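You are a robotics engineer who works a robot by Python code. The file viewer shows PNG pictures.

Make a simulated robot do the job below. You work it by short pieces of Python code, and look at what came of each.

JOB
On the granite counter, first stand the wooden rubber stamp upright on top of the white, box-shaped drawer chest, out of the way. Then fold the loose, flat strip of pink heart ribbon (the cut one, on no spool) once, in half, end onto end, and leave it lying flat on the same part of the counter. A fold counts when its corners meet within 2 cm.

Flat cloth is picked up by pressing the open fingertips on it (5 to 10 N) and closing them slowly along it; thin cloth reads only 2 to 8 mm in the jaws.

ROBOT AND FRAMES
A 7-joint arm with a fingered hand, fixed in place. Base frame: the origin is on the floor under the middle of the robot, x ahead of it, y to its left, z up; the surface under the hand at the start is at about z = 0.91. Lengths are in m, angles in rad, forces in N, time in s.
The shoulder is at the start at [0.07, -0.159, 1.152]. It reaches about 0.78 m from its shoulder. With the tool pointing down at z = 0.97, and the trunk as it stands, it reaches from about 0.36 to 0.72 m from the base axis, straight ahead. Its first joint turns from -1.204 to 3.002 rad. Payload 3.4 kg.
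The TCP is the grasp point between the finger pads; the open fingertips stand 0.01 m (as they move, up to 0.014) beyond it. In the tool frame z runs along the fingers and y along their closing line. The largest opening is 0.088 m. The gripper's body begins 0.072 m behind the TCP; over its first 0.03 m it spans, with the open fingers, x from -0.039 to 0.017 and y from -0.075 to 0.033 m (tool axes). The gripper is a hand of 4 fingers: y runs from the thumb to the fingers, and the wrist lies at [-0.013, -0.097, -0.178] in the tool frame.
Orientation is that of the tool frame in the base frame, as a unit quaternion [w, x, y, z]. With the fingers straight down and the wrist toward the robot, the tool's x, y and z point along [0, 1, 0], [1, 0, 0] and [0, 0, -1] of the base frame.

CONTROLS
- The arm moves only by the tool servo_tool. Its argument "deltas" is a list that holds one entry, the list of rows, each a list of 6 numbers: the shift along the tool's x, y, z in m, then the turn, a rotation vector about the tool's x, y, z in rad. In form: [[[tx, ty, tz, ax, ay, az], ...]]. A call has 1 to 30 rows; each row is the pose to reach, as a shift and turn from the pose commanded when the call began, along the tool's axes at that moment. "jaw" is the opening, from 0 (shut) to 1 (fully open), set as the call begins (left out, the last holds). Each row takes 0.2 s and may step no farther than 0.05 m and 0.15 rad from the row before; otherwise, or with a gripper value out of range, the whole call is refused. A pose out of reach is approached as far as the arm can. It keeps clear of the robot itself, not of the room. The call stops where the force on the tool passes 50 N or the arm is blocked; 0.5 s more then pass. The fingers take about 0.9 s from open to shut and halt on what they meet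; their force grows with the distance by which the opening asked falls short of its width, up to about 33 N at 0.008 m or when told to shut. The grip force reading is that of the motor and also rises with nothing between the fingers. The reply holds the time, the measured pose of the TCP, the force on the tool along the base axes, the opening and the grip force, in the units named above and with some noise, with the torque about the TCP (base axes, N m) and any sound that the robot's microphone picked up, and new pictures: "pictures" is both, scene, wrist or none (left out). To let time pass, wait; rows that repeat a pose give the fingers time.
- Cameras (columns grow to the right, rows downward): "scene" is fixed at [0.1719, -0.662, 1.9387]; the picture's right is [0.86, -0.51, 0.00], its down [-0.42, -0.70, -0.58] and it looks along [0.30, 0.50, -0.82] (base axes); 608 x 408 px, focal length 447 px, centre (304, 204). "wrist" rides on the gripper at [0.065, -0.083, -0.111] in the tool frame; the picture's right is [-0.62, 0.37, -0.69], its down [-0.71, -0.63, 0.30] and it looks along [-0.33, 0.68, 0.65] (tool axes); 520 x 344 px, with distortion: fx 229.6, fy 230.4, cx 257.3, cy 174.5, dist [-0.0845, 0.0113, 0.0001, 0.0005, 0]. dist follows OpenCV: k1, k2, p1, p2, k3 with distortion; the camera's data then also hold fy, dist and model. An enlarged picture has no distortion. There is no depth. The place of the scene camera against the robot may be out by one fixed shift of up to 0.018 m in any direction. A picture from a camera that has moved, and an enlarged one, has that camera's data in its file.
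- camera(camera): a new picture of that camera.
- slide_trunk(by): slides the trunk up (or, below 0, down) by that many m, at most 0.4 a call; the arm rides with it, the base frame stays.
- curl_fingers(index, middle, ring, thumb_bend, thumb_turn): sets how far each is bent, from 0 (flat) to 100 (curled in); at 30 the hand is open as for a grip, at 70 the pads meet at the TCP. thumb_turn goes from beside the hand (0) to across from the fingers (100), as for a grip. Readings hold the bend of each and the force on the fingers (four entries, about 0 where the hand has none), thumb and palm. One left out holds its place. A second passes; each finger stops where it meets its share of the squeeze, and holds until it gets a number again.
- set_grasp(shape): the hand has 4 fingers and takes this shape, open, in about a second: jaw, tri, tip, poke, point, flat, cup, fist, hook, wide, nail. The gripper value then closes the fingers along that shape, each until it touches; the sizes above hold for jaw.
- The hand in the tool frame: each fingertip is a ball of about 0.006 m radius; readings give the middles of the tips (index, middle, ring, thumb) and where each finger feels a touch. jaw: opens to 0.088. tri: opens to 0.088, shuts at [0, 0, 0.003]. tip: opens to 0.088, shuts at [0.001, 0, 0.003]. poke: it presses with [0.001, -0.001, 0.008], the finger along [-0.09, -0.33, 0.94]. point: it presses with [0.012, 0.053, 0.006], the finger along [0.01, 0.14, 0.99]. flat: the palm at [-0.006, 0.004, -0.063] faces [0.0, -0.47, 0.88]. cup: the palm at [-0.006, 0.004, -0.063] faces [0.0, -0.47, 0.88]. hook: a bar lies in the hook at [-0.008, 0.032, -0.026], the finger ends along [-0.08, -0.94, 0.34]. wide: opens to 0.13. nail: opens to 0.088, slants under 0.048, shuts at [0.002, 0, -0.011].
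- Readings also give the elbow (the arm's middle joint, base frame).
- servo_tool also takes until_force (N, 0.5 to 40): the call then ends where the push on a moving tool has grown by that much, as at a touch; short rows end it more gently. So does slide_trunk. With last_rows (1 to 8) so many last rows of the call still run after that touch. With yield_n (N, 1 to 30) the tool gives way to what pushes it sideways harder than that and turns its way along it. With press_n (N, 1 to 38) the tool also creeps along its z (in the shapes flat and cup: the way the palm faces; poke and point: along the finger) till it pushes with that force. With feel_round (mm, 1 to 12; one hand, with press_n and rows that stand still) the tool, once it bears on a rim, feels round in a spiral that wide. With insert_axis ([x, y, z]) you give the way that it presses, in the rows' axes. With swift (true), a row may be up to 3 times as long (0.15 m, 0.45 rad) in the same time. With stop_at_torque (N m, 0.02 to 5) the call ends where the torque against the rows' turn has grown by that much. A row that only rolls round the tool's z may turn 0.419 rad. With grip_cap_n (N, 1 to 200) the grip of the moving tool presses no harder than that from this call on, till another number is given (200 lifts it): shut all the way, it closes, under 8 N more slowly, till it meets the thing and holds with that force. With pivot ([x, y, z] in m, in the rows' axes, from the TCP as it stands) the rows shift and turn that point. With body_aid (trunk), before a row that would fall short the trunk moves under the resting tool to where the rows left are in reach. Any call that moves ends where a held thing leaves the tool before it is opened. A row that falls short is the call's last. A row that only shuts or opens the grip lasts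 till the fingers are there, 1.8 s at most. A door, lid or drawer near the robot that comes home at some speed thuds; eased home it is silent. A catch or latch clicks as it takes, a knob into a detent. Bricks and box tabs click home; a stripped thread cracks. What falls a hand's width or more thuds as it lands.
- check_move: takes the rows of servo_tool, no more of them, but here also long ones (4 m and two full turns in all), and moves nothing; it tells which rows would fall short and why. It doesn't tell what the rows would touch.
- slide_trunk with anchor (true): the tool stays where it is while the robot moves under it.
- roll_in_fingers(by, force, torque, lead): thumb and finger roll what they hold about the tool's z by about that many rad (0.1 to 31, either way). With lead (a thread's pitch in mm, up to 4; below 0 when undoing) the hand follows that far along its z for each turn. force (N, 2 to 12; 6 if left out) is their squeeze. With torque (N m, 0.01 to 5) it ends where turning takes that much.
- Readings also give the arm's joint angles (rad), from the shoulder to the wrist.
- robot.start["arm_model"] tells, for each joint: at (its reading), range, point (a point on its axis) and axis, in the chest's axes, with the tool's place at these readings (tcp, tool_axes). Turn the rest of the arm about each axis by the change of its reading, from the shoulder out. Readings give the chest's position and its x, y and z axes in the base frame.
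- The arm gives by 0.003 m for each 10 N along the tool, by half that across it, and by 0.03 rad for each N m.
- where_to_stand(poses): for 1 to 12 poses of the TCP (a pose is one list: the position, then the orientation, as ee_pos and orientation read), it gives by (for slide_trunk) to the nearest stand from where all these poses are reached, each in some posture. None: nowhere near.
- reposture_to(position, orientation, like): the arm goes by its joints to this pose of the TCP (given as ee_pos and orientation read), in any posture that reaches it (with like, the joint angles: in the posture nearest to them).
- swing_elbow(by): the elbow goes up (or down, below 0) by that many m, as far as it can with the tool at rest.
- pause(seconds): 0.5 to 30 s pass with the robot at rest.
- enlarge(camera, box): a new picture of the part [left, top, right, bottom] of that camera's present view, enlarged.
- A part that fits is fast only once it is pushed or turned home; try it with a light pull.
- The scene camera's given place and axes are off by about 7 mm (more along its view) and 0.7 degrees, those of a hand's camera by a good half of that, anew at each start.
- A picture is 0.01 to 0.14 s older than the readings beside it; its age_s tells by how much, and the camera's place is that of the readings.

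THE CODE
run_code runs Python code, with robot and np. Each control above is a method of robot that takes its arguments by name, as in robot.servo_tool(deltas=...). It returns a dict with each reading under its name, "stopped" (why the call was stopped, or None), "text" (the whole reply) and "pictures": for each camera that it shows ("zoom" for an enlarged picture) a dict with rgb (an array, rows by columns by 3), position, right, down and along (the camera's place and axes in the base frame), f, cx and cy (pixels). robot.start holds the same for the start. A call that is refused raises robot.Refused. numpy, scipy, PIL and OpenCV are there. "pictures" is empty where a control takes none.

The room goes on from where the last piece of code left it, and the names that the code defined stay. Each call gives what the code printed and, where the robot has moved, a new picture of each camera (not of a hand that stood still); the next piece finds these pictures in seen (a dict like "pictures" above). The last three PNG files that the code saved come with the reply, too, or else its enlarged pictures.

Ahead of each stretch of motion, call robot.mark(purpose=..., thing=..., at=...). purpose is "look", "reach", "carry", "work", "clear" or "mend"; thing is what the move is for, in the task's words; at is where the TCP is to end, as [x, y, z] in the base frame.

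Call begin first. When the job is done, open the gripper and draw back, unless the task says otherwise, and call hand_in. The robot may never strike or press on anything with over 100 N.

Request:
begin()

```text
The code runs in /workdir/runs/start0.
clock: 0.0
ee_pos: [0.4555, -0.0392, 1.2928]
orientation: [0.0, 0.706, 0.708, 0.001]
contact_force: [-0.4, 0.3, 0.2]
torque: [-0.01, 0.03, 0.0]
opening: 0.0876
grip_force: 0.0
shape: jaw
bend: [30.0, 30.0, 30.0, 30.0, 97.0]
finger forces: [0.0, 0.1, 0.0, 0.1, 0.0, 0.0]
fingertips: [[0.0049, 0.0493, 0.0023], [-0.0089, 0.0497, 0.0022], [-0.0232, 0.0502, 0.0], [0.0001, -0.0497, 0.0009]]
joint angles: [2.96, 0.356, 0.789, 1.585, -0.831, -1.203, 0.799]
elbow: [0.1392, -0.237, 1.4149]
trunk travel left (down, up): [-0.775, 0.065]
chest position: [0.0017, -0.0009, 1.1526]
chest axes: [[1.0, 0.0004, -0.0002], [-0.0004, 1.0, 0.0009], [0.0002, -0.0009, 1.0]]
at 0 s; pictures: scene, wrist
```

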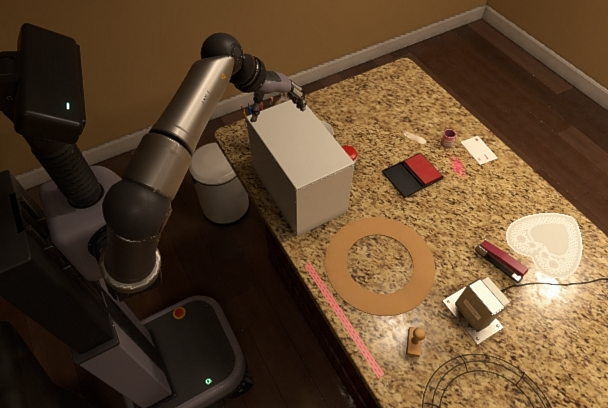

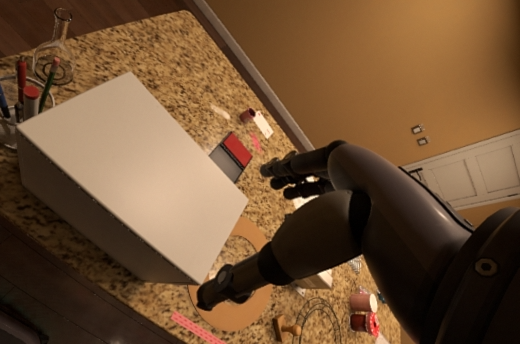

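```python
import numpy as np, cv2
from PIL import Image
S=robot.start
print(S.keys())
for k,v in S['pictures'].items():
    print(k,{a:b for a,b in v.items() if a!='rgb'})
print(S['arm_model'])
z1=robot.enlarge(camera='scene',box=[380,305,460,375])
z2=robot.enlarge(camera='scene',box=[280,245,420,395])
z3=robot.enlarge(camera='scene',box=[220,75,400,250])
print(z1['text'])
print({a:b for a,b in z1['pictures']['zoom'].items() if a!='rgb'}, z1['pictures']['zoom']['rgb'].shape)
```

```text
dict_keys(['stopped', 'text', 'clock', 'ee_pos', 'orientation', 'contact_force', 'torque', 'opening', 'grip_force', 'shape', 'bend', 'finger forces', 'fingertips', 'joint angles', 'elbow', 'trunk travel left (down, up)', 'chest position', 'chest axes', 'pictures', 'arm_model'])
scene {'position': array([ 0.1719, -0.662 ,  1.9387]), 'right': array([ 0.8597, -0.5108,  0.    ]), 'down': array([-0.4167, -0.7013, -0.5784]), 'along': array([ 0.2954,  0.4972, -0.8158]), 'f': 446.8, 'cx': 304.0, 'cy': 204.0, 'age_s': 0.105}
wrist {'position': array([0.3728, 0.0257, 1.4034]), 'right': array([ 0.37  , -0.6209,  0.6911]), 'down': array([-0.6296, -0.7146, -0.3047]), 'along': array([ 0.6831, -0.3224, -0.6553]), 'f': 229.6, 'cx': 257.3, 'cy': 174.5, 'fy': 230.4, 'dist': array([-0.0845,  0.0113,  0.0001,  0.0005,  0.    ]), 'model': 'radial', 'age_s': 0.093}
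{'at': [2.96008, 0.35692, 0.78837, 1.58406, -0.83008, -1.20253, 0.79901], 'range': [[-1.15192, 2.96706], [-0.40143, 2.56563], [-2.56563, 2.56563], [0.03491, 2.51327], [-2.86234, 2.86234], [-2.00713, 2.00713], [-3.00197, 3.00197]], 'point': [[0.0697, -0.0912, 0.0004], [0.0697, -0.1578, 0.0004], [0.0839, -0.1871, 0.0778], [0.1381, -0.2363, 0.2616], [0.212, -0.1834, 0.2977], [0.3583, -0.0504, 0.3183], [0.3914, -0.0504, 0.2744]], 'axis': [[0.0, -1.0, 0.0009], [0.9836, -0.0002, -0.1804], [0.169, -0.3486, 0.9219], [-0.6532, 0.6609, 0.3696], [0.7358, 0.6692, 0.1037], [0.5727, -0.6967, 0.432], [0.6021, -0.0002, -0.7985]], 'slides': [False, False, False, False, False, False, False], 'tcp': [0.4552, -0.0379, 0.1405], 'tool_axes': [[-0.0007, 1.0, -0.0007], [1.0, 0.0007, 0.0003], [0.0003, -0.0007, -1.0]]}
5.83 times; it has an f, cx and cy of its own
{'position': array([ 0.1719, -0.662 ,  1.9387]), 'right': array([ 0.8597, -0.5108,  0.    ]), 'down': array([-0.4167, -0.7013, -0.5784]), 'along': array([ 0.2954,  0.4972, -0.8158]), 'f': 2603.9, 'cx': -372.1, 'cy': -588.7, 'age_s': 0.105} (408, 608, 3)
at 0 s; pictures: 002_zoom.png, 003_zoom.png, 004_zoom.png
```

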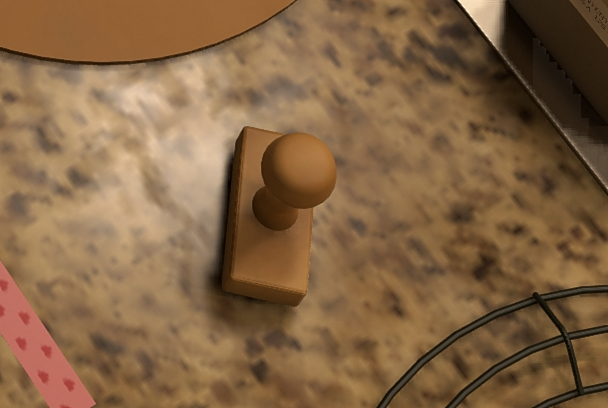

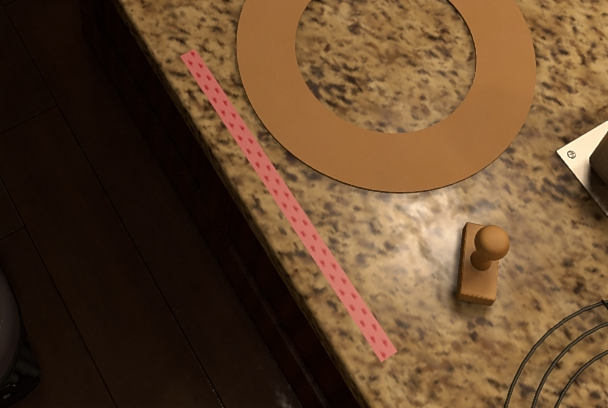

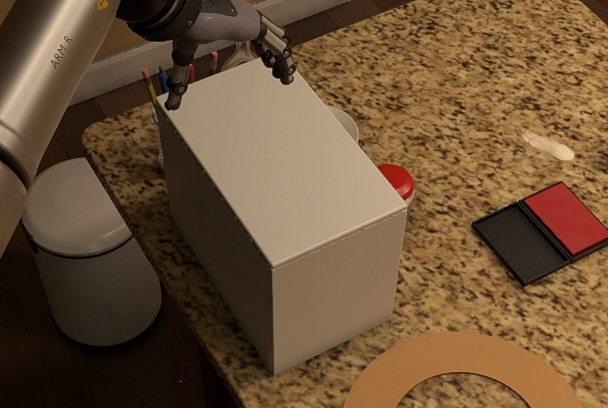

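```python
from scipy.spatial.transform import Rotation as Rot
def ray(p,u,v):
    x=(u-p['cx'])/p['f']; y=(v-p['cy'])/p.get('fy',p['f'])
    if 'dist' in p and p['dist'] is not None:
        K=np.array([[p['f'],0,p['cx']],[0,p['fy'],p['cy']],[0,0,1]])
        x,y=cv2.undistortPoints(np.array([[[u,v]]],float),K,np.array(p['dist']))[0,0]
    d=x*np.array(p['right'])+y*np.array(p['down'])+np.array(p['along'])
    return np.array(p['position']),d/np.linalg.norm(d)
def onz(p,u,v,z):
    o,d=ray(p,u,v); return o+d*(z-o[2])/d[2]
def tri(*obs):
    A=np.zeros((3,3));b=np.zeros(3);rs=[]
    for p,u,v in obs:
        o,d=ray(p,u,v);M=np.eye(3)-np.outer(d,d);A+=M;b+=M@o;rs.append((o,M))
    X=np.linalg.solve(A,b)
    return X,[float(np.linalg.norm(M@(X-o))) for o,M in rs]
def proj(p,X):
    d=np.array(X)-p['position'];x=d@p['right']/(d@p['along']);y=d@p['down']/(d@p['along'])
    if 'dist' in p and p['dist'] is not None:
        k=p['dist'];r2=x*x+y*y;s=1+k[0]*r2+k[1]*r2*r2
        x,y=x*s+2*k[2]*x*y+k[3]*(r2+2*x*x),y*s+k[2]*(r2+2*y*y)+2*k[3]*x*y
    return np.array([p['cx']+p['f']*x,p['cy']+p.get('fy',p['f'])*y])
Z1,Z2,Z3=[z['pictures']['zoom'] for z in (z1,z2,z3)]
w1=robot.enlarge(camera='wrist',box=[150,264,320,344])['pictures']['zoom']
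w2=robot.enlarge(camera='wrist',box=[0,50,300,310])['pictures']['zoom']
w3=robot.enlarge(camera='wrist',box=[190,90,290,190])['pictures']['zoom']
np.set_printoptions(precision=4,suppress=True)
```

```text
at 0 s; pictures: 005_zoom.png, 006_zoom.png, 007_zoom.png
```

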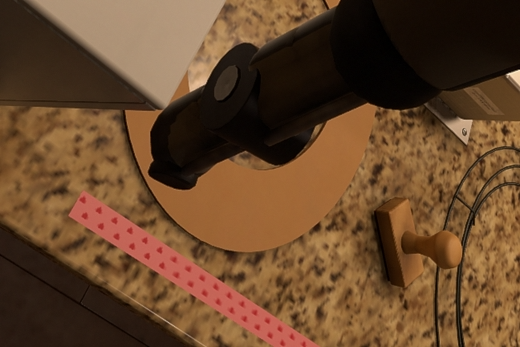

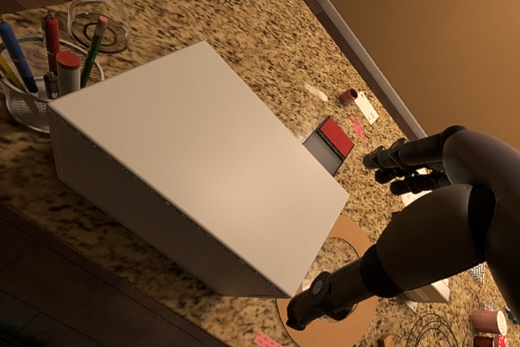

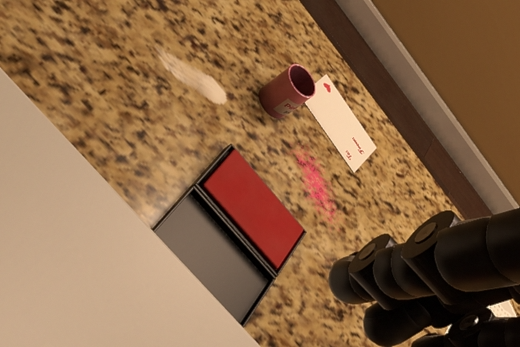

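```python
print('chest near right',tri((Z3,273,267),(w2,293,297)))
print('chest far right',tri((Z3,407,208),(w2,349,194)))
print('chest near left',tri((Z3,157,97),(w2,48,104)))
print('knob',tri((Z1,299,170),(w1,447,250)))
print('rib corner a',tri((Z2,180,57),(w1,68,214)))
print('rib corner b',tri((Z2,195,49),(w1,84,191)))
print('pad corner',tri((Z3,562,181),(w3,232,145)))
for z in (0.90,0.91,0.92):
    print(z,[onz(Z2,*q,z) for q in [(180,57),(195,49),(382,361),(397,352)]])
print('chest bottom',onz(Z3,275,374,.91),onz(Z3,391,319,.91))
for z in (0.93,):
    print('stamp top',[onz(Z1,*q,z) for q in [(244,126),(231,277),(306,291)]])
print('stamp bot',[onz(Z1,*q,.91) for q in [(222,290),(298,306)]])
print('stamp w',[tri((Z1,*a),(w1,*b)) for a,b in [((244,126),(386,209)),((231,277),(405,287)),((306,291),(423,269))]])
```

```text
chest near right (array([ 0.463 , -0.1241,  1.1252]), [0.009319091310105668, 0.00931909131010569])
chest far right (array([ 0.6252, -0.1255,  1.1156]), [0.007864943719199904, 0.007864943719200084])
chest near left (array([0.4614, 0.1314, 1.1411]), [0.013152076312304571, 0.01315207631230447])
knob (array([ 0.5503, -0.5056,  0.9816]), [0.005770001640883883, 0.005770001640883784])
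rib corner a (array([ 0.4344, -0.2078,  0.9214]), [0.00803491044503051, 0.008034910445030623])
rib corner b (array([ 0.4497, -0.2086,  0.9229]), [0.008623764627933387, 0.008623764627933482])
pad corner (array([ 0.941 , -0.0582,  0.9098]), [0.009040535236358409, 0.009040535236358498])
0.9 [array([ 0.4483, -0.1989,  0.9   ]), array([ 0.465 , -0.1989,  0.9   ]), array([ 0.4484, -0.5231,  0.9   ]), array([ 0.4633, -0.5237,  0.9   ])]
0.91 [array([ 0.4456, -0.2033,  0.91  ]), array([ 0.4622, -0.2033,  0.91  ]), array([ 0.4458, -0.5245,  0.91  ]), array([ 0.4605, -0.525 ,  0.91  ])]
0.92 [array([ 0.4429, -0.2078,  0.92  ]), array([ 0.4594, -0.2078,  0.92  ]), array([ 0.4431, -0.5258,  0.92  ]), array([ 0.4577, -0.5263,  0.92  ])]
chest bottom [ 0.4767 -0.1152  0.91  ] [ 0.6346 -0.1197  0.91  ]
stamp top [array([ 0.5698, -0.4717,  0.93  ]), array([ 0.5281, -0.5162,  0.93  ]), array([ 0.5495, -0.5351,  0.93  ])]
stamp bot [array([ 0.529 , -0.5155,  0.91  ]), array([ 0.5506, -0.5355,  0.91  ])]
stamp w [(array([ 0.5624, -0.4726,  0.9327]), [0.005929361773354501, 0.005929361773354331]), (array([ 0.5197, -0.5173,  0.9371]), [0.005546382308154824, 0.005546382308154877]), (array([ 0.5413, -0.5359,  0.9359]), [0.005526275499091538, 0.005526275499091543])]
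at 0 s; pictures: none, as the robot has not moved
```

```python
def Rq(q): return Rot.from_quat([q[1],q[2],q[3],q[0]]).as_matrix()
def tips(r): return np.array(r['ee_pos'])+np.array(r['fingertips'])@Rq(r['orientation']).T
zh=robot.enlarge(camera='scene',box=[236,70,326,130])['pictures']['zoom']
def draw(p,pts,name,r=4):
    im=np.ascontiguousarray(p['rgb']).copy()
    for X in pts:
        u,v=proj(p,X); cv2.circle(im,(int(round(u)),int(round(v))),r,(0,255,0),1)
    Image.fromarray(im).resize((im.shape[1]*2,im.shape[0]*2),Image.LANCZOS).save(name)
print(tips(S),[proj(zh,t) for t in tips(S)])
draw(zh,tips(S),'a.png')
draw(S['pictures']['wrist'],tips(S),'b.png')
```

```text
[[ 0.5048 -0.0342  1.2906]
 [ 0.5052 -0.048   1.2907]
 [ 0.5058 -0.0623  1.2928]
 [ 0.4058 -0.0392  1.2918]] [array([348.4877, 250.6276]), array([371.7141, 276.4238]), array([396.2629, 298.3849]), array([ 69.7799, 373.6868])]
at 0 s; pictures: a.png, b.png
```

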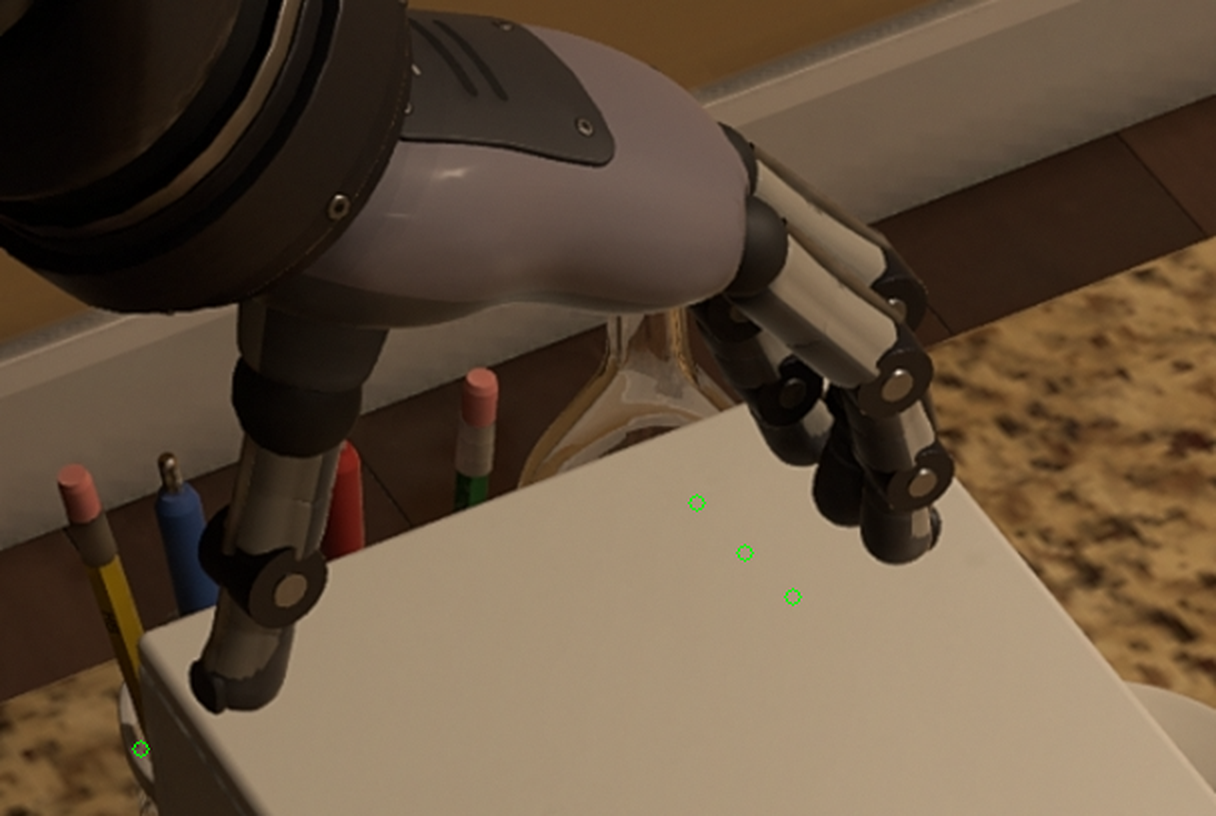

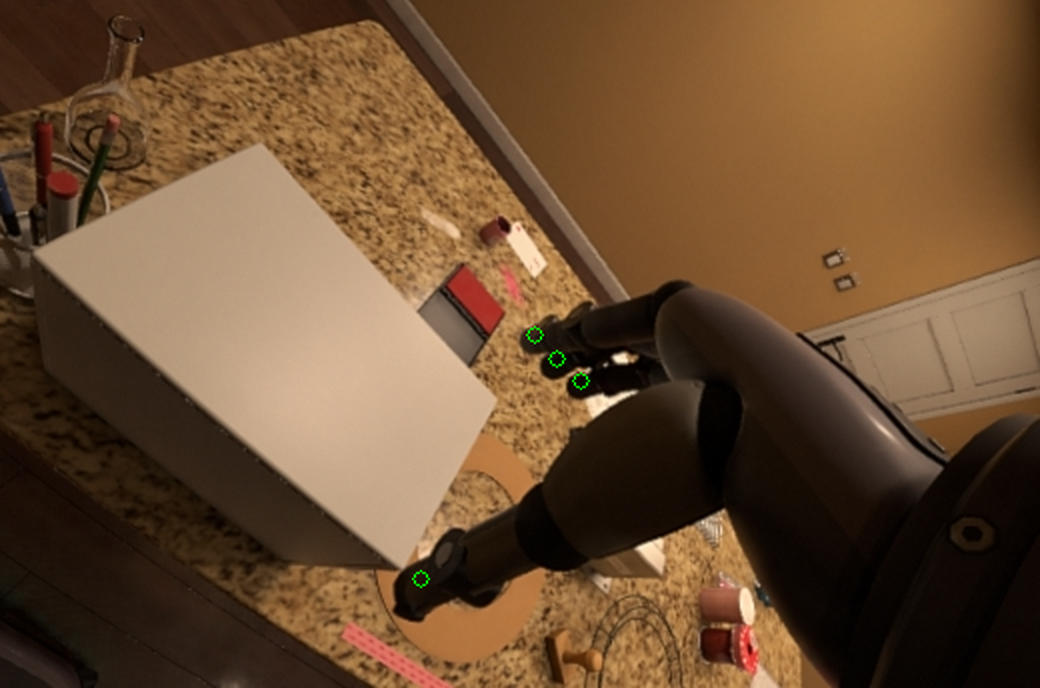

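```python
from scipy.optimize import least_squares
from scipy.spatial.transform import Slerp
from scipy.interpolate import CubicSpline, PchipInterpolator
CAL=np.zeros(12)
def fix(p,c=None):
    c=CAL if c is None else c
    q=dict(p); A=np.array([p['right'],p['down'],p['along']]).T
    k=c[:6] if np.linalg.norm(np.array(p['position'])-S['pictures']['scene']['position'])<1e-3 else c[6:]
    q['position']=np.array(p['position'])+A@k[:3]
    A=A@Rot.from_rotvec(k[3:6]).as_matrix()
    q['right'],q['down'],q['along']=A.T
    return q
T0=tips(S)
known=[(zh,797/2,437/2,T0[0]),(zh,843/2,497/2,T0[1]),(zh,897/2,535/2,T0[2]),(zh,248/2,680/2,T0[3])]
pairs=[[(Z3,273,267),(w2,293,297)],[(Z3,407,208),(w2,349,194)],[(Z3,157,97),(w2,48,104)],[(Z1,299,170),(w1,447,250)],
 [(Z2,180,57),(w1,68,214)],[(Z2,195,49),(w1,84,191)],[(Z3,562,181),(w3,232,145)],
 [(Z1,244,126),(w1,386,209)],[(Z1,231,277),(w1,405,287)],[(Z1,306,291),(w1,423,269)]]
def perp(p,u,v,X):
    o,d=ray(p,u,v); e=X-o; return e-d*(e@d)
def res(c):
    r=list(c[:3]/0.012)+list(c[3:6]/0.008)+list(c[6:9]/0.003)+list(c[9:]/0.005)
    for p,u,v,X in known: r+=list(perp(fix(p,c),u,v,X)/0.0015)
    Xs=[]
    for ob in pairs:
        ob=[(fix(p,c),u,v) for p,u,v in ob]; X,_=tri(*ob); Xs.append(X)
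        for o in ob: r+=list(perp(*o,X)/0.001)
    r+=[(Xs[4][2]-0.911)/0.004,(Xs[5][2]-0.911)/0.004,(Xs[0][2]-Xs[1][2])/0.002,(Xs[0][2]-Xs[2][2])/0.002]
    return np.array(r)
sol=least_squares(res,np.zeros(12)); CAL=sol.x; print(CAL,sol.cost)
for ob in pairs: print(tri(*[(fix(p),u,v) for p,u,v in ob]))
print([onz(fix(Z2),*q,.911) for q in [(180,57),(195,49),(382,361),(397,352)]])
print('edge',[onz(fix(Z2),*q,.91) for q in [(140,50),(375,400)]])
def Ryaw(deg,tilt=0):
    R0=np.array([[0,1,0],[1,0,0],[0,0,-1.]]).T
    return Rot.from_euler('z',deg,degrees=True).as_matrix()@R0@Rot.from_euler('x',tilt,degrees=True).as_matrix()
def quat(R):
    q=Rot.from_matrix(R).as_quat(); return [q[3],q[0],q[1],q[2]]
def rows_from(p0,R0,poses):
    return [[*map(float,R0.T@(np.array(p)-p0)),*map(float,Rot.from_matrix(R0.T@R).as_rotvec())] for p,R in poses]
p0=np.array(S['ee_pos']);R0=Rq(S['orientation'])
for yaw in (0,30):
    print(yaw,robot.check_move(deltas=[rows_from(p0,R0,[([.5,-.3,1.25],Ryaw(yaw/2)),([.54,-.49,1.07],Ryaw(yaw)),([.54,-.49,.97],Ryaw(yaw)),([.54,-.4,1.22],Ryaw(yaw)),([.54,-.03,1.22],Ryaw(yaw)),([.54,-.03,1.18],Ryaw(yaw))])])['text'])
for yaw in (90,-90):
    print(yaw,robot.check_move(deltas=[rows_from(p0,R0,[([.45,-.3,1.25],Ryaw(yaw/2)),([.44,-.35,1.05],Ryaw(yaw)),([.44,-.35,.92],Ryaw(yaw)),([.44,-.42,1.1],Ryaw(yaw)),([.44,-.25,.92],Ryaw(yaw)),([.44,-.5,.92],Ryaw(yaw))])])['text'])
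```

```text
[-0.0096 -0.0001 -0.003  -0.0102 -0.0035 -0.0151  0.001  -0.0023 -0.0004
 -0.0003  0.0016  0.0055] 8.98739336366902
(array([ 0.4566, -0.1238,  1.1202]), [0.0002444492184551989, 0.00024444921845530494])
(array([ 0.6153, -0.1237,  1.1175]), [0.0012835966087119922, 0.0012835966087119887])
(array([0.458 , 0.1425, 1.1219]), [0.00104090011201724, 0.0010409001120173036])
(array([ 0.5465, -0.5069,  0.9781]), [0.00021693311764021137, 0.00021693311764023058])
(array([ 0.4294, -0.2095,  0.9102]), [0.0003393638214860519, 0.00033936382148599546])
(array([ 0.4448, -0.2101,  0.9123]), [0.00014761805081121406, 0.00014761805081121049])
(array([ 0.9218, -0.0585,  0.9207]), [9.379268034587069e-05, 9.37926803459802e-05])
(array([ 0.5586, -0.4741,  0.9285]), [7.148618204682428e-05, 7.148618204672837e-05])
(array([ 0.5162, -0.5197,  0.9322]), [8.85609641042988e-05, 8.856096410446212e-05])
(array([ 0.538 , -0.5381,  0.9315]), [0.0002574985140633681, 0.0002574985140633235])
[array([ 0.4288, -0.2098,  0.911 ]), array([ 0.4453, -0.2095,  0.911 ]), array([ 0.4346, -0.5292,  0.911 ]), array([ 0.4493, -0.5295,  0.911 ])]
edge [array([ 0.3999, -0.1842,  0.91  ]), array([ 0.4126, -0.5508,  0.91  ])]
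0 every row is in reach
fingertips at the last pose, as now bent (base frame): [[0.589, -0.025, 1.178], [0.59, -0.039, 1.177], [0.59, -0.053, 1.18], [0.49, -0.03, 1.179]]
30 every row is in reach
fingertips at the last pose, as now bent (base frame): [[0.58, -0.001, 1.178], [0.588, -0.013, 1.177], [0.595, -0.025, 1.18], [0.497, -0.055, 1.179]]
90 would fall short: row 6 (row 6: the arm is stretched; short by 0.011 m and 0.0 rad; no clear posture reaches the last pose from here; it does with the tool turned by [-0.192, -0.192, 0.0] rad about the base axes; with body_aid the robot looks for a place from which the rows are in reach)
fingertips at the last pose, as now bent (base frame): [[0.434, -0.451, 0.918], [0.448, -0.45, 0.917], [0.462, -0.45, 0.92], [0.438, -0.55, 0.919]]
-90 every row is in reach
fingertips at the last pose, as now bent (base frame): [[0.443, -0.549, 0.918], [0.429, -0.55, 0.918], [0.415, -0.55, 0.921], [0.439, -0.45, 0.919]]
at 0 s; pictures: scene, wrist
```

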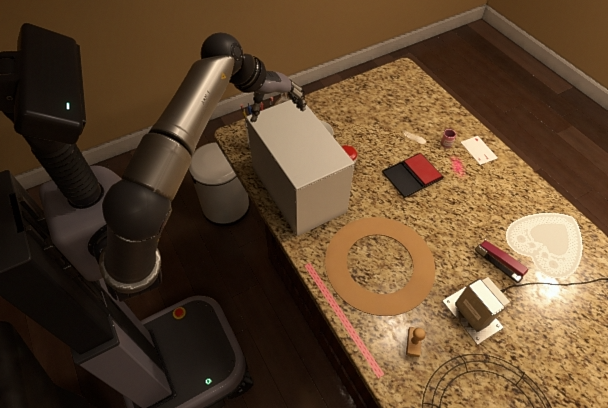

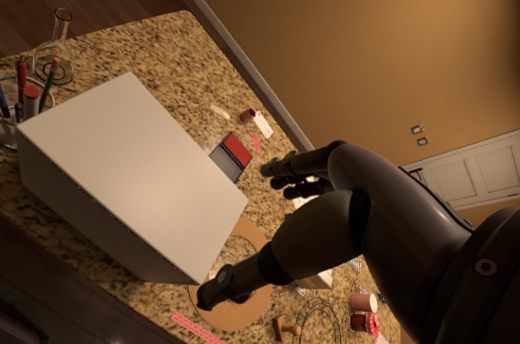

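```python
CUR={'p':p0.copy(),'R':R0.copy()}
LOG=[]
def path(ways,speed=0.2,wspeed=0.6,n=None,ease=True):
    P=np.array([CUR['p']]+[w[0] for w in ways],float); Rs=[CUR['R']]+[w[1] for w in ways]
    seg=[max(np.linalg.norm(P[i+1]-P[i])/speed,Rot.from_matrix(Rs[i].T@Rs[i+1]).magnitude()/wspeed,1e-3) for i in range(len(ways))]
    t=np.r_[0,np.cumsum(seg)]
    f=PchipInterpolator(t,P); sl=Slerp(t,Rot.from_matrix(np.array(Rs)))
    N=n or max(2,int(np.ceil(t[-1]/0.2*1.2)))
    while True:
        s=np.arange(1,N+1)/N
        if ease: s=0.5*s+0.5*(3*s**2-2*s**3)
        tt=np.clip(s*t[-1],0,t[-1]); ps=f(tt); rs=sl(tt)
        dp=np.linalg.norm(np.diff(np.vstack([P[0],ps]),axis=0),axis=1).max()
        rr=Rot.concatenate([Rot.from_matrix(Rs[0]),rs]); dr=max((rr[i].inv()*rr[i+1]).magnitude() for i in range(N))
        if dp<0.049 and dr<0.145: break
        N+=1
    return list(zip(ps,rs.as_matrix()))
def brief(r):
    print({k:r.get(k) for k in ['stopped','clock','ee_pos','orientation','contact_force','torque','opening','grip_force','finger forces']})
def run(poses,**kw):
    rows=rows_from(CUR['p'],CUR['R'],poses)
    r=robot.servo_tool(deltas=[rows],**kw); LOG.append(r)
    if r['stopped'] or 'press_n' in kw or np.linalg.norm(np.array(r['ee_pos'])-poses[-1][0])>0.004:
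        CUR['p']=np.array(r['ee_pos']);CUR['R']=poses[-1][1] if not r['stopped'] else Rq(r['orientation'])
        print(r['text'])
    else:
        CUR['p']=np.array(poses[-1][0]);CUR['R']=poses[-1][1]; brief(r)
    return r
def chk(poses): print(len(poses),robot.check_move(deltas=[rows_from(CUR['p'],CUR['R'],poses)])['text'])
tgt=[0.545,-0.505,1.04]
ps=path([([0.49,-0.24,1.25],Ryaw(0)),([0.535,-0.46,1.13],Ryaw(0)),(tgt,Ryaw(0))],speed=0.22)
chk(ps)
robot.mark(purpose='reach',thing='wooden rubber stamp',at=[0.546,-0.507,0.975])
r=run(ps,jaw=0.75)
print(r['text'])
```

```text
16 every row is in reach
fingertips at the last pose, as now bent (base frame): [[0.593, -0.5, 1.038], [0.594, -0.514, 1.037], [0.594, -0.528, 1.04], [0.494, -0.505, 1.039]]
{'stopped': None, 'clock': 4.5, 'ee_pos': [0.5438, -0.5035, 1.0402], 'orientation': [0.0, 0.706, 0.708, 0.001], 'contact_force': [-0.8, 0.4, 0.1], 'torque': [-0.01, -0.02, 0.01], 'opening': 0.0654, 'grip_force': 0.0, 'finger forces': [0.1, 0.0, 0.0, 0.0, 0.0, 0.1]}
clock: 4.5
ee_pos: [0.5438, -0.5035, 1.0402]
orientation: [0.0, 0.706, 0.708, 0.001]
contact_force: [-0.8, 0.4, 0.1]
torque: [-0.01, -0.02, 0.01]
opening: 0.0654
grip_force: 0.0
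shape: jaw
bend: [40.0, 40.0, 40.0, 40.0, 99.0]
finger forces: [0.1, 0.0, 0.0, 0.0, 0.0, 0.1]
fingertips: [[0.0053, 0.0391, 0.0031], [-0.0086, 0.0394, 0.0032], [-0.0223, 0.0381, -0.0001], [-0.0006, -0.0398, 0.0018]]
joint angles: [2.269, 1.223, 0.785, 1.059, -1.134, -0.956, -0.312]
elbow: [0.1695, -0.4155, 1.2082]
joints allow a turn about the tool's z of: [2.094, -0.524]
trunk travel left (down, up): [-0.775, 0.065]
chest position: [0.0003, -0.0025, 1.1511]
chest axes: [[1.0, 0.0, -0.0004], [0.0, 1.0, 0.0019], [0.0004, -0.0019, 1.0]]
at 4 s; pictures: scene, wrist
```

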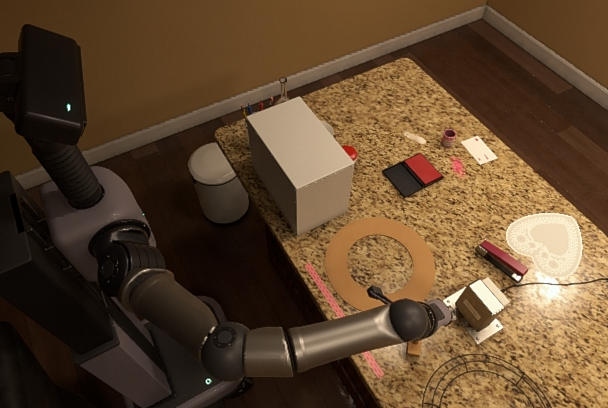

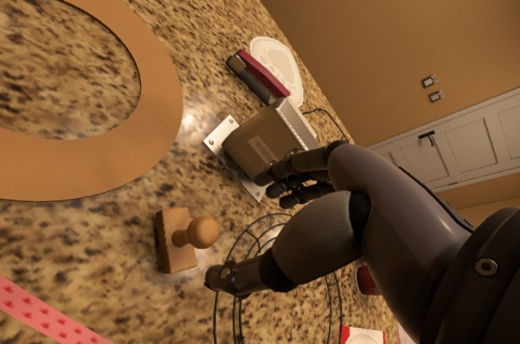

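```python
W1=seen['wrist'];R1=r
w4=robot.enlarge(camera='wrist',box=[130,190,260,290])['pictures']['zoom']
w5=robot.enlarge(camera='wrist',box=[0,240,160,344])['pictures']['zoom']
Z4=robot.enlarge(camera='scene',box=[220,75,400,250])['pictures']['zoom']
print(proj(fix(w4),[0.5465,-0.5069,0.9781]))
```

```text
[293.3328 143.976 ]
at 4 s; pictures: 017_zoom.png, 018_zoom.png, 019_zoom.png
```

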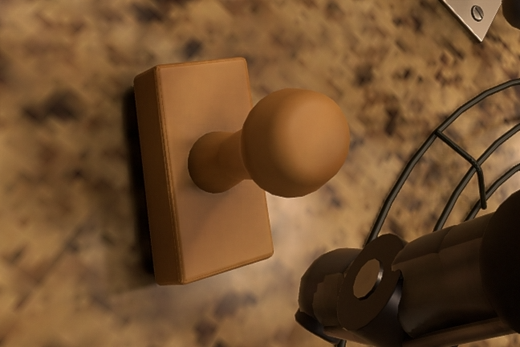

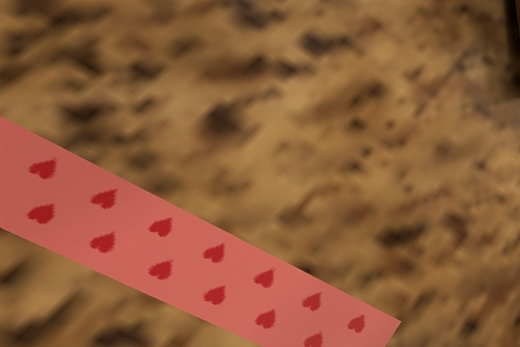

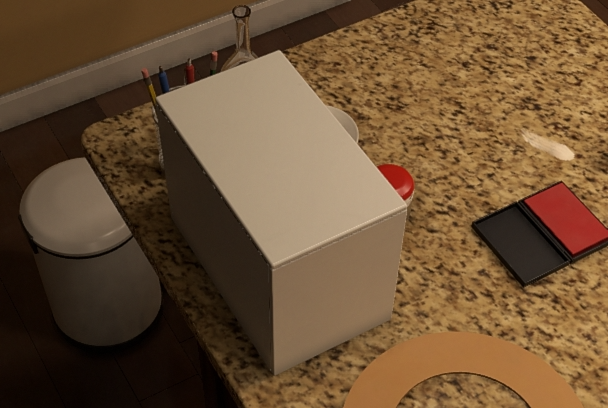

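```python
pairs[3].append((w4,296,143)); pairs[7].append((w4,159,65)); pairs[8].append((w4,184,283)); pairs[9].append((w4,273,255))
pairs.append([(Z2,397,352),(w5,401,322)])
pairs.append([(Z4,283,50),(w2,205,40)])
sol=least_squares(res,CAL); CAL=sol.x; print(CAL,sol.cost)
for ob in pairs: print(tri(*[(fix(p),u,v) for p,u,v in ob]))
K,_=tri(*[(fix(p),u,v) for p,u,v in pairs[3]])
print('knob dia',108/w4['f']*((K-w4['position'])@w4['along']))
```

```text
[-0.0094 -0.0004 -0.0054 -0.0109 -0.0032 -0.0171  0.0012 -0.0024 -0.001
  0.0007  0.0024  0.0044] 10.74546694118729
(array([ 0.4569, -0.1243,  1.12  ]), [0.0003239210652869065, 0.0003239210652871395])
(array([ 0.616 , -0.124 ,  1.1175]), [0.0013930308146850494, 0.0013930308146852379])
(array([0.4581, 0.143 , 1.1209]), [0.0009179137612357273, 0.0009179137612356483])
(array([ 0.5476, -0.5081,  0.978 ]), [0.00036097492786719304, 0.0002927478114351018, 0.00042288466216031025])
(array([ 0.4299, -0.2104,  0.9094]), [0.00037074858864240333, 0.00037074858864234473])
(array([ 0.4454, -0.2111,  0.9116]), [0.00011336142619302491, 0.00011336142619300451])
(array([ 0.9232, -0.0584,  0.9205]), [2.8006692085663714e-05, 2.8006692085639915e-05])
(array([ 0.5601, -0.4759,  0.9284]), [0.000562586519249806, 0.0003769861775271212, 0.0008963459269658173])
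(array([ 0.5174, -0.5211,  0.932 ]), [9.837144324815524e-05, 0.0002271548259322089, 0.00026040806304269634])
(array([ 0.5389, -0.5398,  0.9314]), [0.0005094239651676777, 0.00018772541218494554, 0.0005115670444707472])
(array([ 0.4505, -0.531 ,  0.9096]), [0.00013624389395558596, 0.0001362438939555098])
(array([0.6211, 0.1459, 1.1151]), [0.0006340073309356998, 0.0006340073309355468])
knob dia 0.027920035292963913
at 4 s; pictures: none, as the robot has not moved
```

```python
off=np.array(r['ee_pos'])-CUR['p']; print(off)
CUR['p']=np.array(r['ee_pos'])
g=[0.548,-0.506,0.979]
robot.mark(purpose='reach',thing='wooden rubber stamp',at=g)
r=run(path([(g,Ryaw(0))],speed=0.09),jaw=0.6)
r=run([(np.array(g),Ryaw(0))],jaw=0.0,grip_cap_n=12)
print(r['text'])
```

```text
[-0.0012  0.0015  0.0002]
{'stopped': None, 'clock': 6.1, 'ee_pos': [0.5492, -0.5058, 0.9783], 'orientation': [0.0, 0.706, 0.708, 0.001], 'contact_force': [0.3, 0.5, -0.1], 'torque': [0.0, 0.0, -0.02], 'opening': 0.0526, 'grip_force': 0.0, 'finger forces': [0.0, 0.0, 0.0, 0.0, 0.0, 0.0]}
{'stopped': None, 'clock': 8.0, 'ee_pos': [0.549, -0.5059, 0.9784], 'orientation': [-0.001, 0.706, 0.708, 0.001], 'contact_force': [0.3, -0.1, -0.2], 'torque': [0.01, -0.02, -0.01], 'opening': 0.0202, 'grip_force': 8.4, 'finger forces': [5.4, 2.0, 0.1, 0.0, 7.0, 0.1]}
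clock: 8.0
ee_pos: [0.549, -0.5059, 0.9784]
orientation: [-0.001, 0.706, 0.708, 0.001]
contact_force: [0.3, -0.1, -0.2]
mean force: [0.28, 0.11, 0.24]
torque: [0.01, -0.02, -0.01]
opening: 0.0202
grip_force: 8.4
shape: jaw
bend: [61.0, 62.0, 67.0, 58.0, 100.0]
finger forces: [5.4, 2.0, 0.1, 0.0, 7.0, 0.1]
fingertips: [[0.0056, 0.016, 0.0037], [-0.0097, 0.0142, 0.0031], [-0.0226, 0.01, -0.0003], [-0.0001, -0.0193, 0.002]]
touch: [[0.0043, 0.0124, 0.004], [-0.0068, 0.0112, 0.0041], -, [0.0014, -0.0152, 0.0029]]
joint angles: [2.122, 1.222, 0.763, 1.054, -1.051, -0.803, -0.37]
elbow: [0.1776, -0.4158, 1.1934]
joints allow a turn about the tool's z of: [2.094, -0.524]
trunk travel left (down, up): [-0.775, 0.065]
chest position: [0.0004, -0.0026, 1.151]
chest axes: [[1.0, 0.0, -0.0005], [0.0, 1.0, 0.002], [0.0005, -0.002, 1.0]]
at 8 s; pictures: scene, wrist
```

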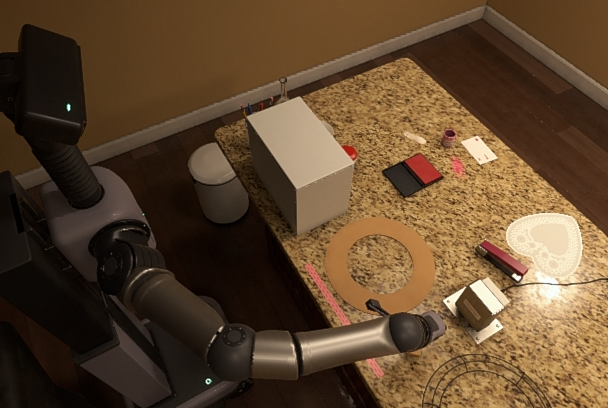

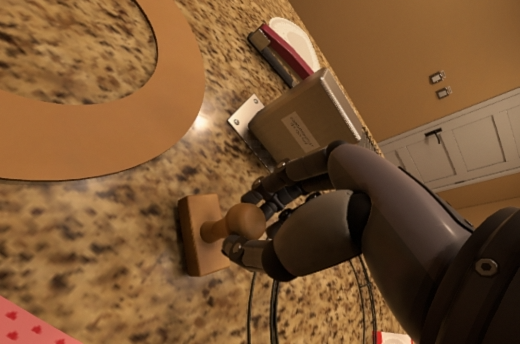

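```python
ps=path([([0.547,-0.50,1.04],Ryaw(0)),([0.535,-0.40,1.18],Ryaw(0)),([0.53,-0.22,1.245],Ryaw(0)),([0.535,-0.06,1.24],Ryaw(0)),([0.537,-0.015,1.205],Ryaw(0))],speed=0.19)
chk(ps)
robot.mark(purpose='carry',thing='wooden rubber stamp',at=[0.537,-0.015,1.187])
r=run(ps)
print(r['text'])
zz=robot.enlarge(camera='scene',box=[240,80,380,200])
zz=robot.enlarge(camera='wrist',box=[150,170,300,290])
```

```text
21 every row is in reach
fingertips at the last pose, as now bent (base frame): [[0.554, -0.011, 1.2], [0.553, -0.026, 1.201], [0.548, -0.04, 1.204], [0.519, -0.017, 1.202]]
clock: 12.6
ee_pos: [0.5383, -0.0435, 1.2325]
orientation: [-0.001, 0.706, 0.708, 0.002]
contact_force: [0.0, -0.5, 0.4]
torque: [0.02, -0.02, -0.02]
opening: 0.0011
grip_force: 0.1
shape: jaw
bend: [70.0, 70.0, 71.0, 69.0, 100.0]
finger forces: [0.1, 0.0, 0.1, 0.0, 0.0, 0.1]
fingertips: [[0.0057, 0.0055, 0.0047], [-0.0093, 0.0058, 0.0024], [-0.0231, 0.0017, 0.0012], [0.0004, -0.0076, 0.0022]]
joint angles: [2.573, 0.419, 0.991, 1.466, -1.175, -1.203, 0.878]
elbow: [0.223, -0.2474, 1.3736]
joints allow a turn about the tool's z of: [1.571, -1.92]
trunk travel left (down, up): [-0.775, 0.065]
chest position: [0.0005, -0.0014, 1.1531]
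chest axes: [[1.0, 0.0, 0.0], [0.0, 1.0, 0.0018], [0.0, -0.0018, 1.0]]
stopped in row 21: the held thing left the tool; the commanded pose is now the measured one
clock: 12.6
ee_pos: [0.5383, -0.0435, 1.2325]
orientation: [-0.001, 0.706, 0.708, 0.002]
contact_force: [0.0, -0.5, 0.4]
torque: [0.02, -0.02, -0.02]
opening: 0.0011
grip_force: 0.1
shape: jaw
bend: [70.0, 70.0, 71.0, 69.0, 100.0]
finger forces: [0.1, 0.0, 0.1, 0.0, 0.0, 0.1]
fingertips: [[0.0057, 0.0055, 0.0047], [-0.0093, 0.0058, 0.0024], [-0.0231, 0.0017, 0.0012], [0.0004, -0.0076, 0.0022]]
joint angles: [2.573, 0.419, 0.991, 1.466, -1.175, -1.203, 0.878]
elbow: [0.223, -0.2474, 1.3736]
joints allow a turn about the tool's z of: [1.571, -1.92]
trunk travel left (down, up): [-0.775, 0.065]
chest position: [0.0005, -0.0014, 1.1531]
chest axes: [[1.0, 0.0, 0.0], [0.0, 1.0, 0.0018], [0.0, -0.0018, 1.0]]
stopped in row 21: the held thing left the tool; the commanded pose is now the measured one
at 13 s; pictures: scene, wrist, 025_zoom.png, 026_zoom.png
```

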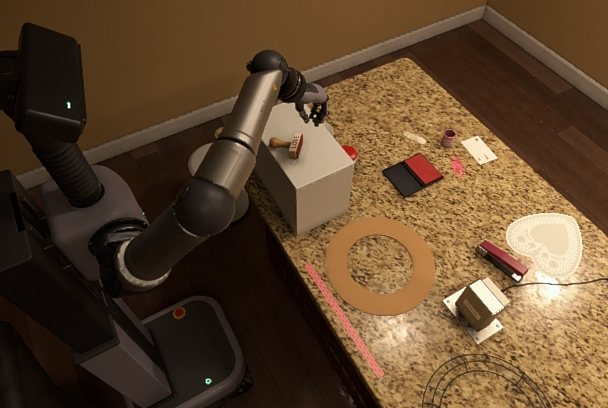

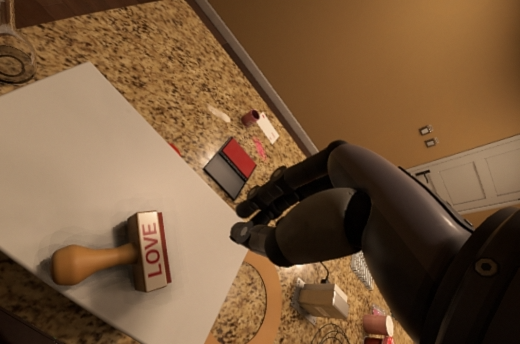

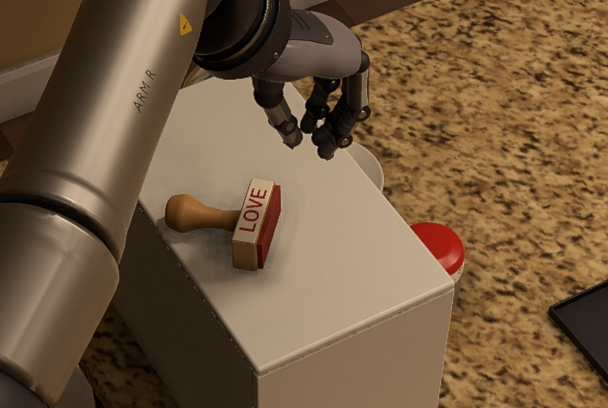

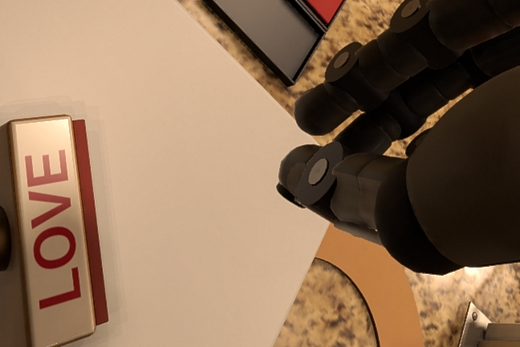

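```python
R2=r
a=robot.camera(camera='wrist'); W2=a['pictures']['wrist']
Z5=robot.enlarge(camera='scene',box=[250,115,330,175])['pictures']['zoom']
w6=robot.enlarge(camera='wrist',box=[35,190,195,310])['pictures']['zoom']
Z6=robot.enlarge(camera='scene',box=[275,80,355,140])['pictures']['zoom']
draw(fix(Z6),tips(R2),'a.png')
for nm,p in (('b.png',Z5),('c.png',w6)):
    Image.fromarray(p['rgb']).resize((p['rgb'].shape[1]*2,p['rgb'].shape[0]*2),Image.LANCZOS).save(nm)
```

```text
at 13 s; pictures: a.png, b.png, c.png
```

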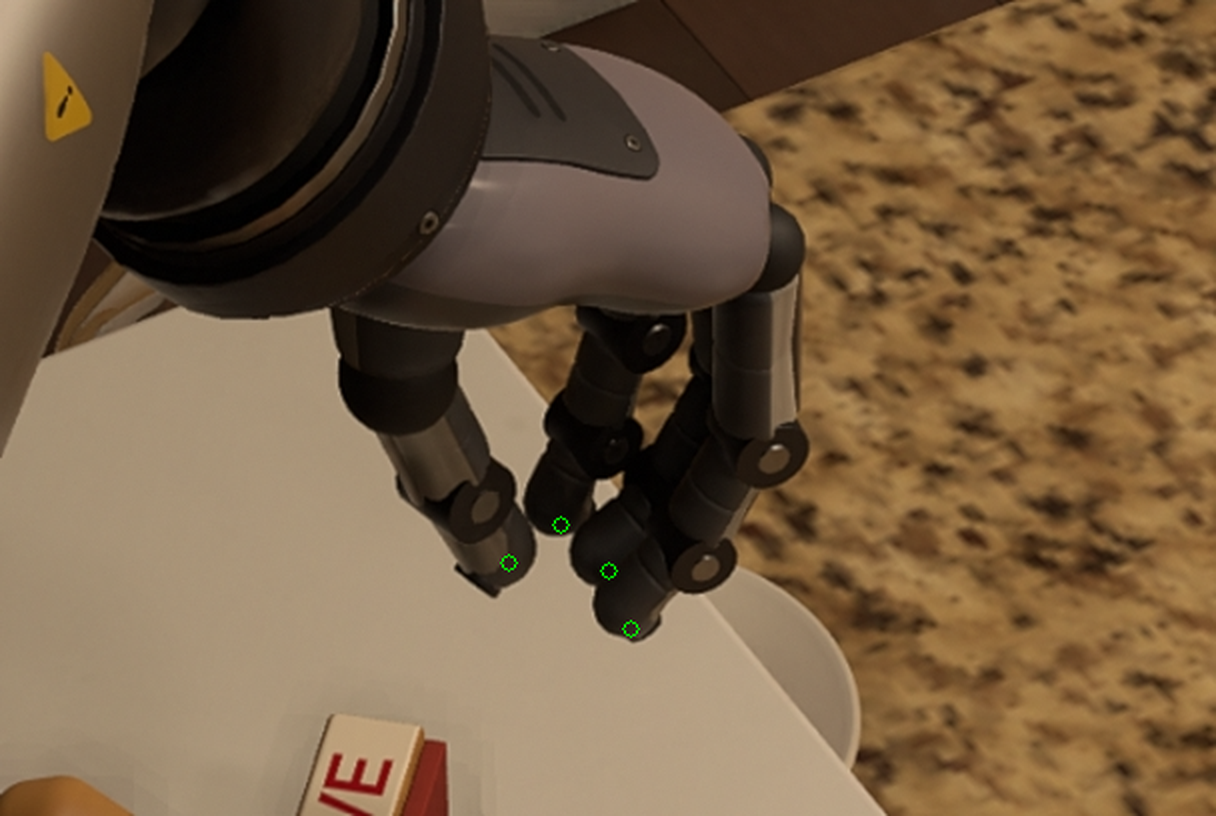

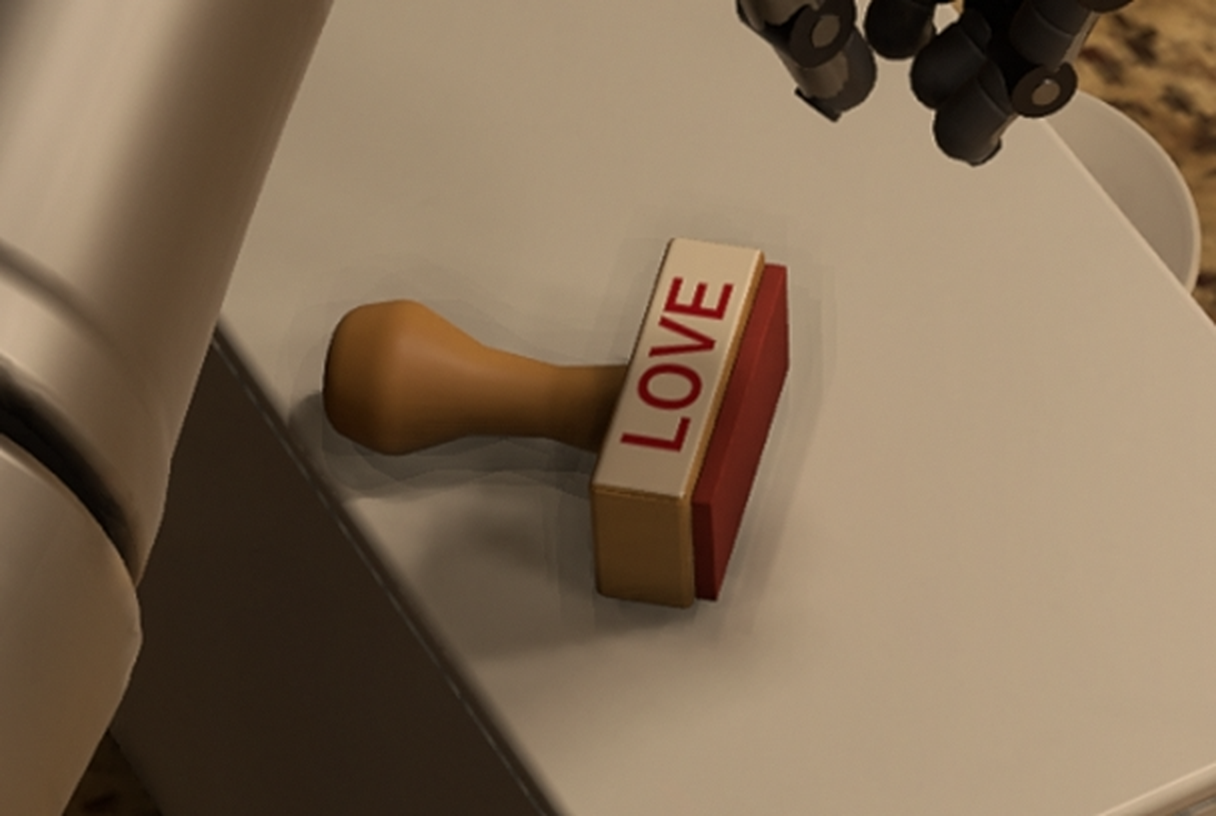

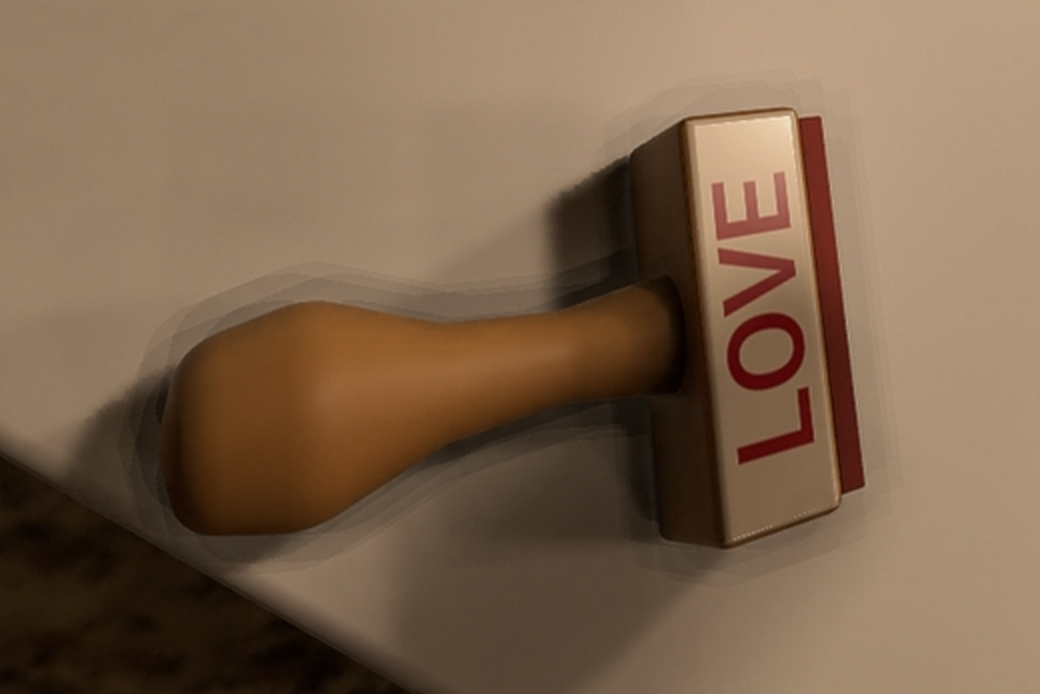

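```python
newp=[[(Z5,669/2,238/2),(w6,682/2,117/2)],[(Z5,763/2,250/2),(w6,797/2,108/2)],[(Z5,686/2,499/2),(w6,842/2,508/2)],[(Z5,591/2,487/2),(w6,724/2,548/2)],[(Z5,787/2,266/2),(w6,821/2,117/2)],[(Z5,711/2,504/2),(w6,864/2,487/2)]]
pairs+=newp
sol=least_squares(res,CAL); CAL=sol.x; print(CAL,sol.cost)
C=[]
for ob in newp:
    X,e=tri(*[(fix(p),u,v) for p,u,v in ob]); C.append(X); print(X,e)
C=np.array(C)
for i in (0,1,2,3,11): print(tri(*[(fix(p),u,v) for p,u,v in pairs[i]]))
print('knob',tri((fix(Z5),400/2,377/2),(fix(w6),290/2,420/2)))
L=(C[0]+C[1]-C[2]-C[3])/2; U=(C[0]+C[3]-C[1]-C[2])/2
print(L,np.linalg.norm(L),U,np.linalg.norm(U),C[:4].mean(0))
print('bottom corners', onz(fix(Z5),598/2,595/2,1.119),onz(fix(Z5),694/2,607/2,1.119),onz(fix(w6),631/2,153/2,1.119),onz(fix(w6),660/2,540/2,1.119))
```

```text
[-0.0094 -0.0004 -0.0054 -0.0109 -0.0032 -0.0171  0.0012 -0.0024 -0.001
  0.0007  0.0023  0.0044] 10.937006583256393
[0.5228 0.0036 1.1565] [0.00032295184066644464, 0.0003229518406664449]
[ 0.535  -0.008   1.1575] [3.774611347809497e-06, 3.774611347778668e-06]
[ 0.4945 -0.0521  1.1575] [0.00019452676016900564, 0.0001945267601689924]
[ 0.4824 -0.0411  1.1566] [8.50920524079767e-05, 8.509205240789042e-05]
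[ 0.5374 -0.0121  1.1559] [0.00020221917856098385, 0.00020221917856082003]
[ 0.4986 -0.0539  1.1558] [2.9439716154796202e-05, 2.9439716154871103e-05]
(array([ 0.4569, -0.1243,  1.12  ]), [0.0003274145537490511, 0.0003274145537490053])
(array([ 0.616 , -0.124 ,  1.1175]), [0.001396970218236078, 0.0013969702182360564])
(array([0.4581, 0.1431, 1.1209]), [0.0009210839251470015, 0.0009210839251469814])
(array([ 0.5476, -0.5081,  0.978 ]), [0.0003551565674448058, 0.0002890028694306555, 0.00042227068699300863])
(array([0.6211, 0.1459, 1.115 ]), [0.0006338833180232572, 0.0006338833180233109])
knob (array([0.4707, 0.0101, 1.1418]), [0.000528343081869459, 0.0005283430818695392])
[ 0.0404  0.0444 -0.0001] 0.0600712184253422 [-0.0122  0.0114 -0.001 ] 0.016701724757002177 [ 0.5087 -0.0244  1.157 ]
bottom corners [ 0.4864 -0.0344  1.119 ] [ 0.4999 -0.0452  1.119 ] [0.5264 0.0018 1.119 ] [ 0.4838 -0.044   1.119 ]
at 13 s; pictures: none, as the robot has not moved
```

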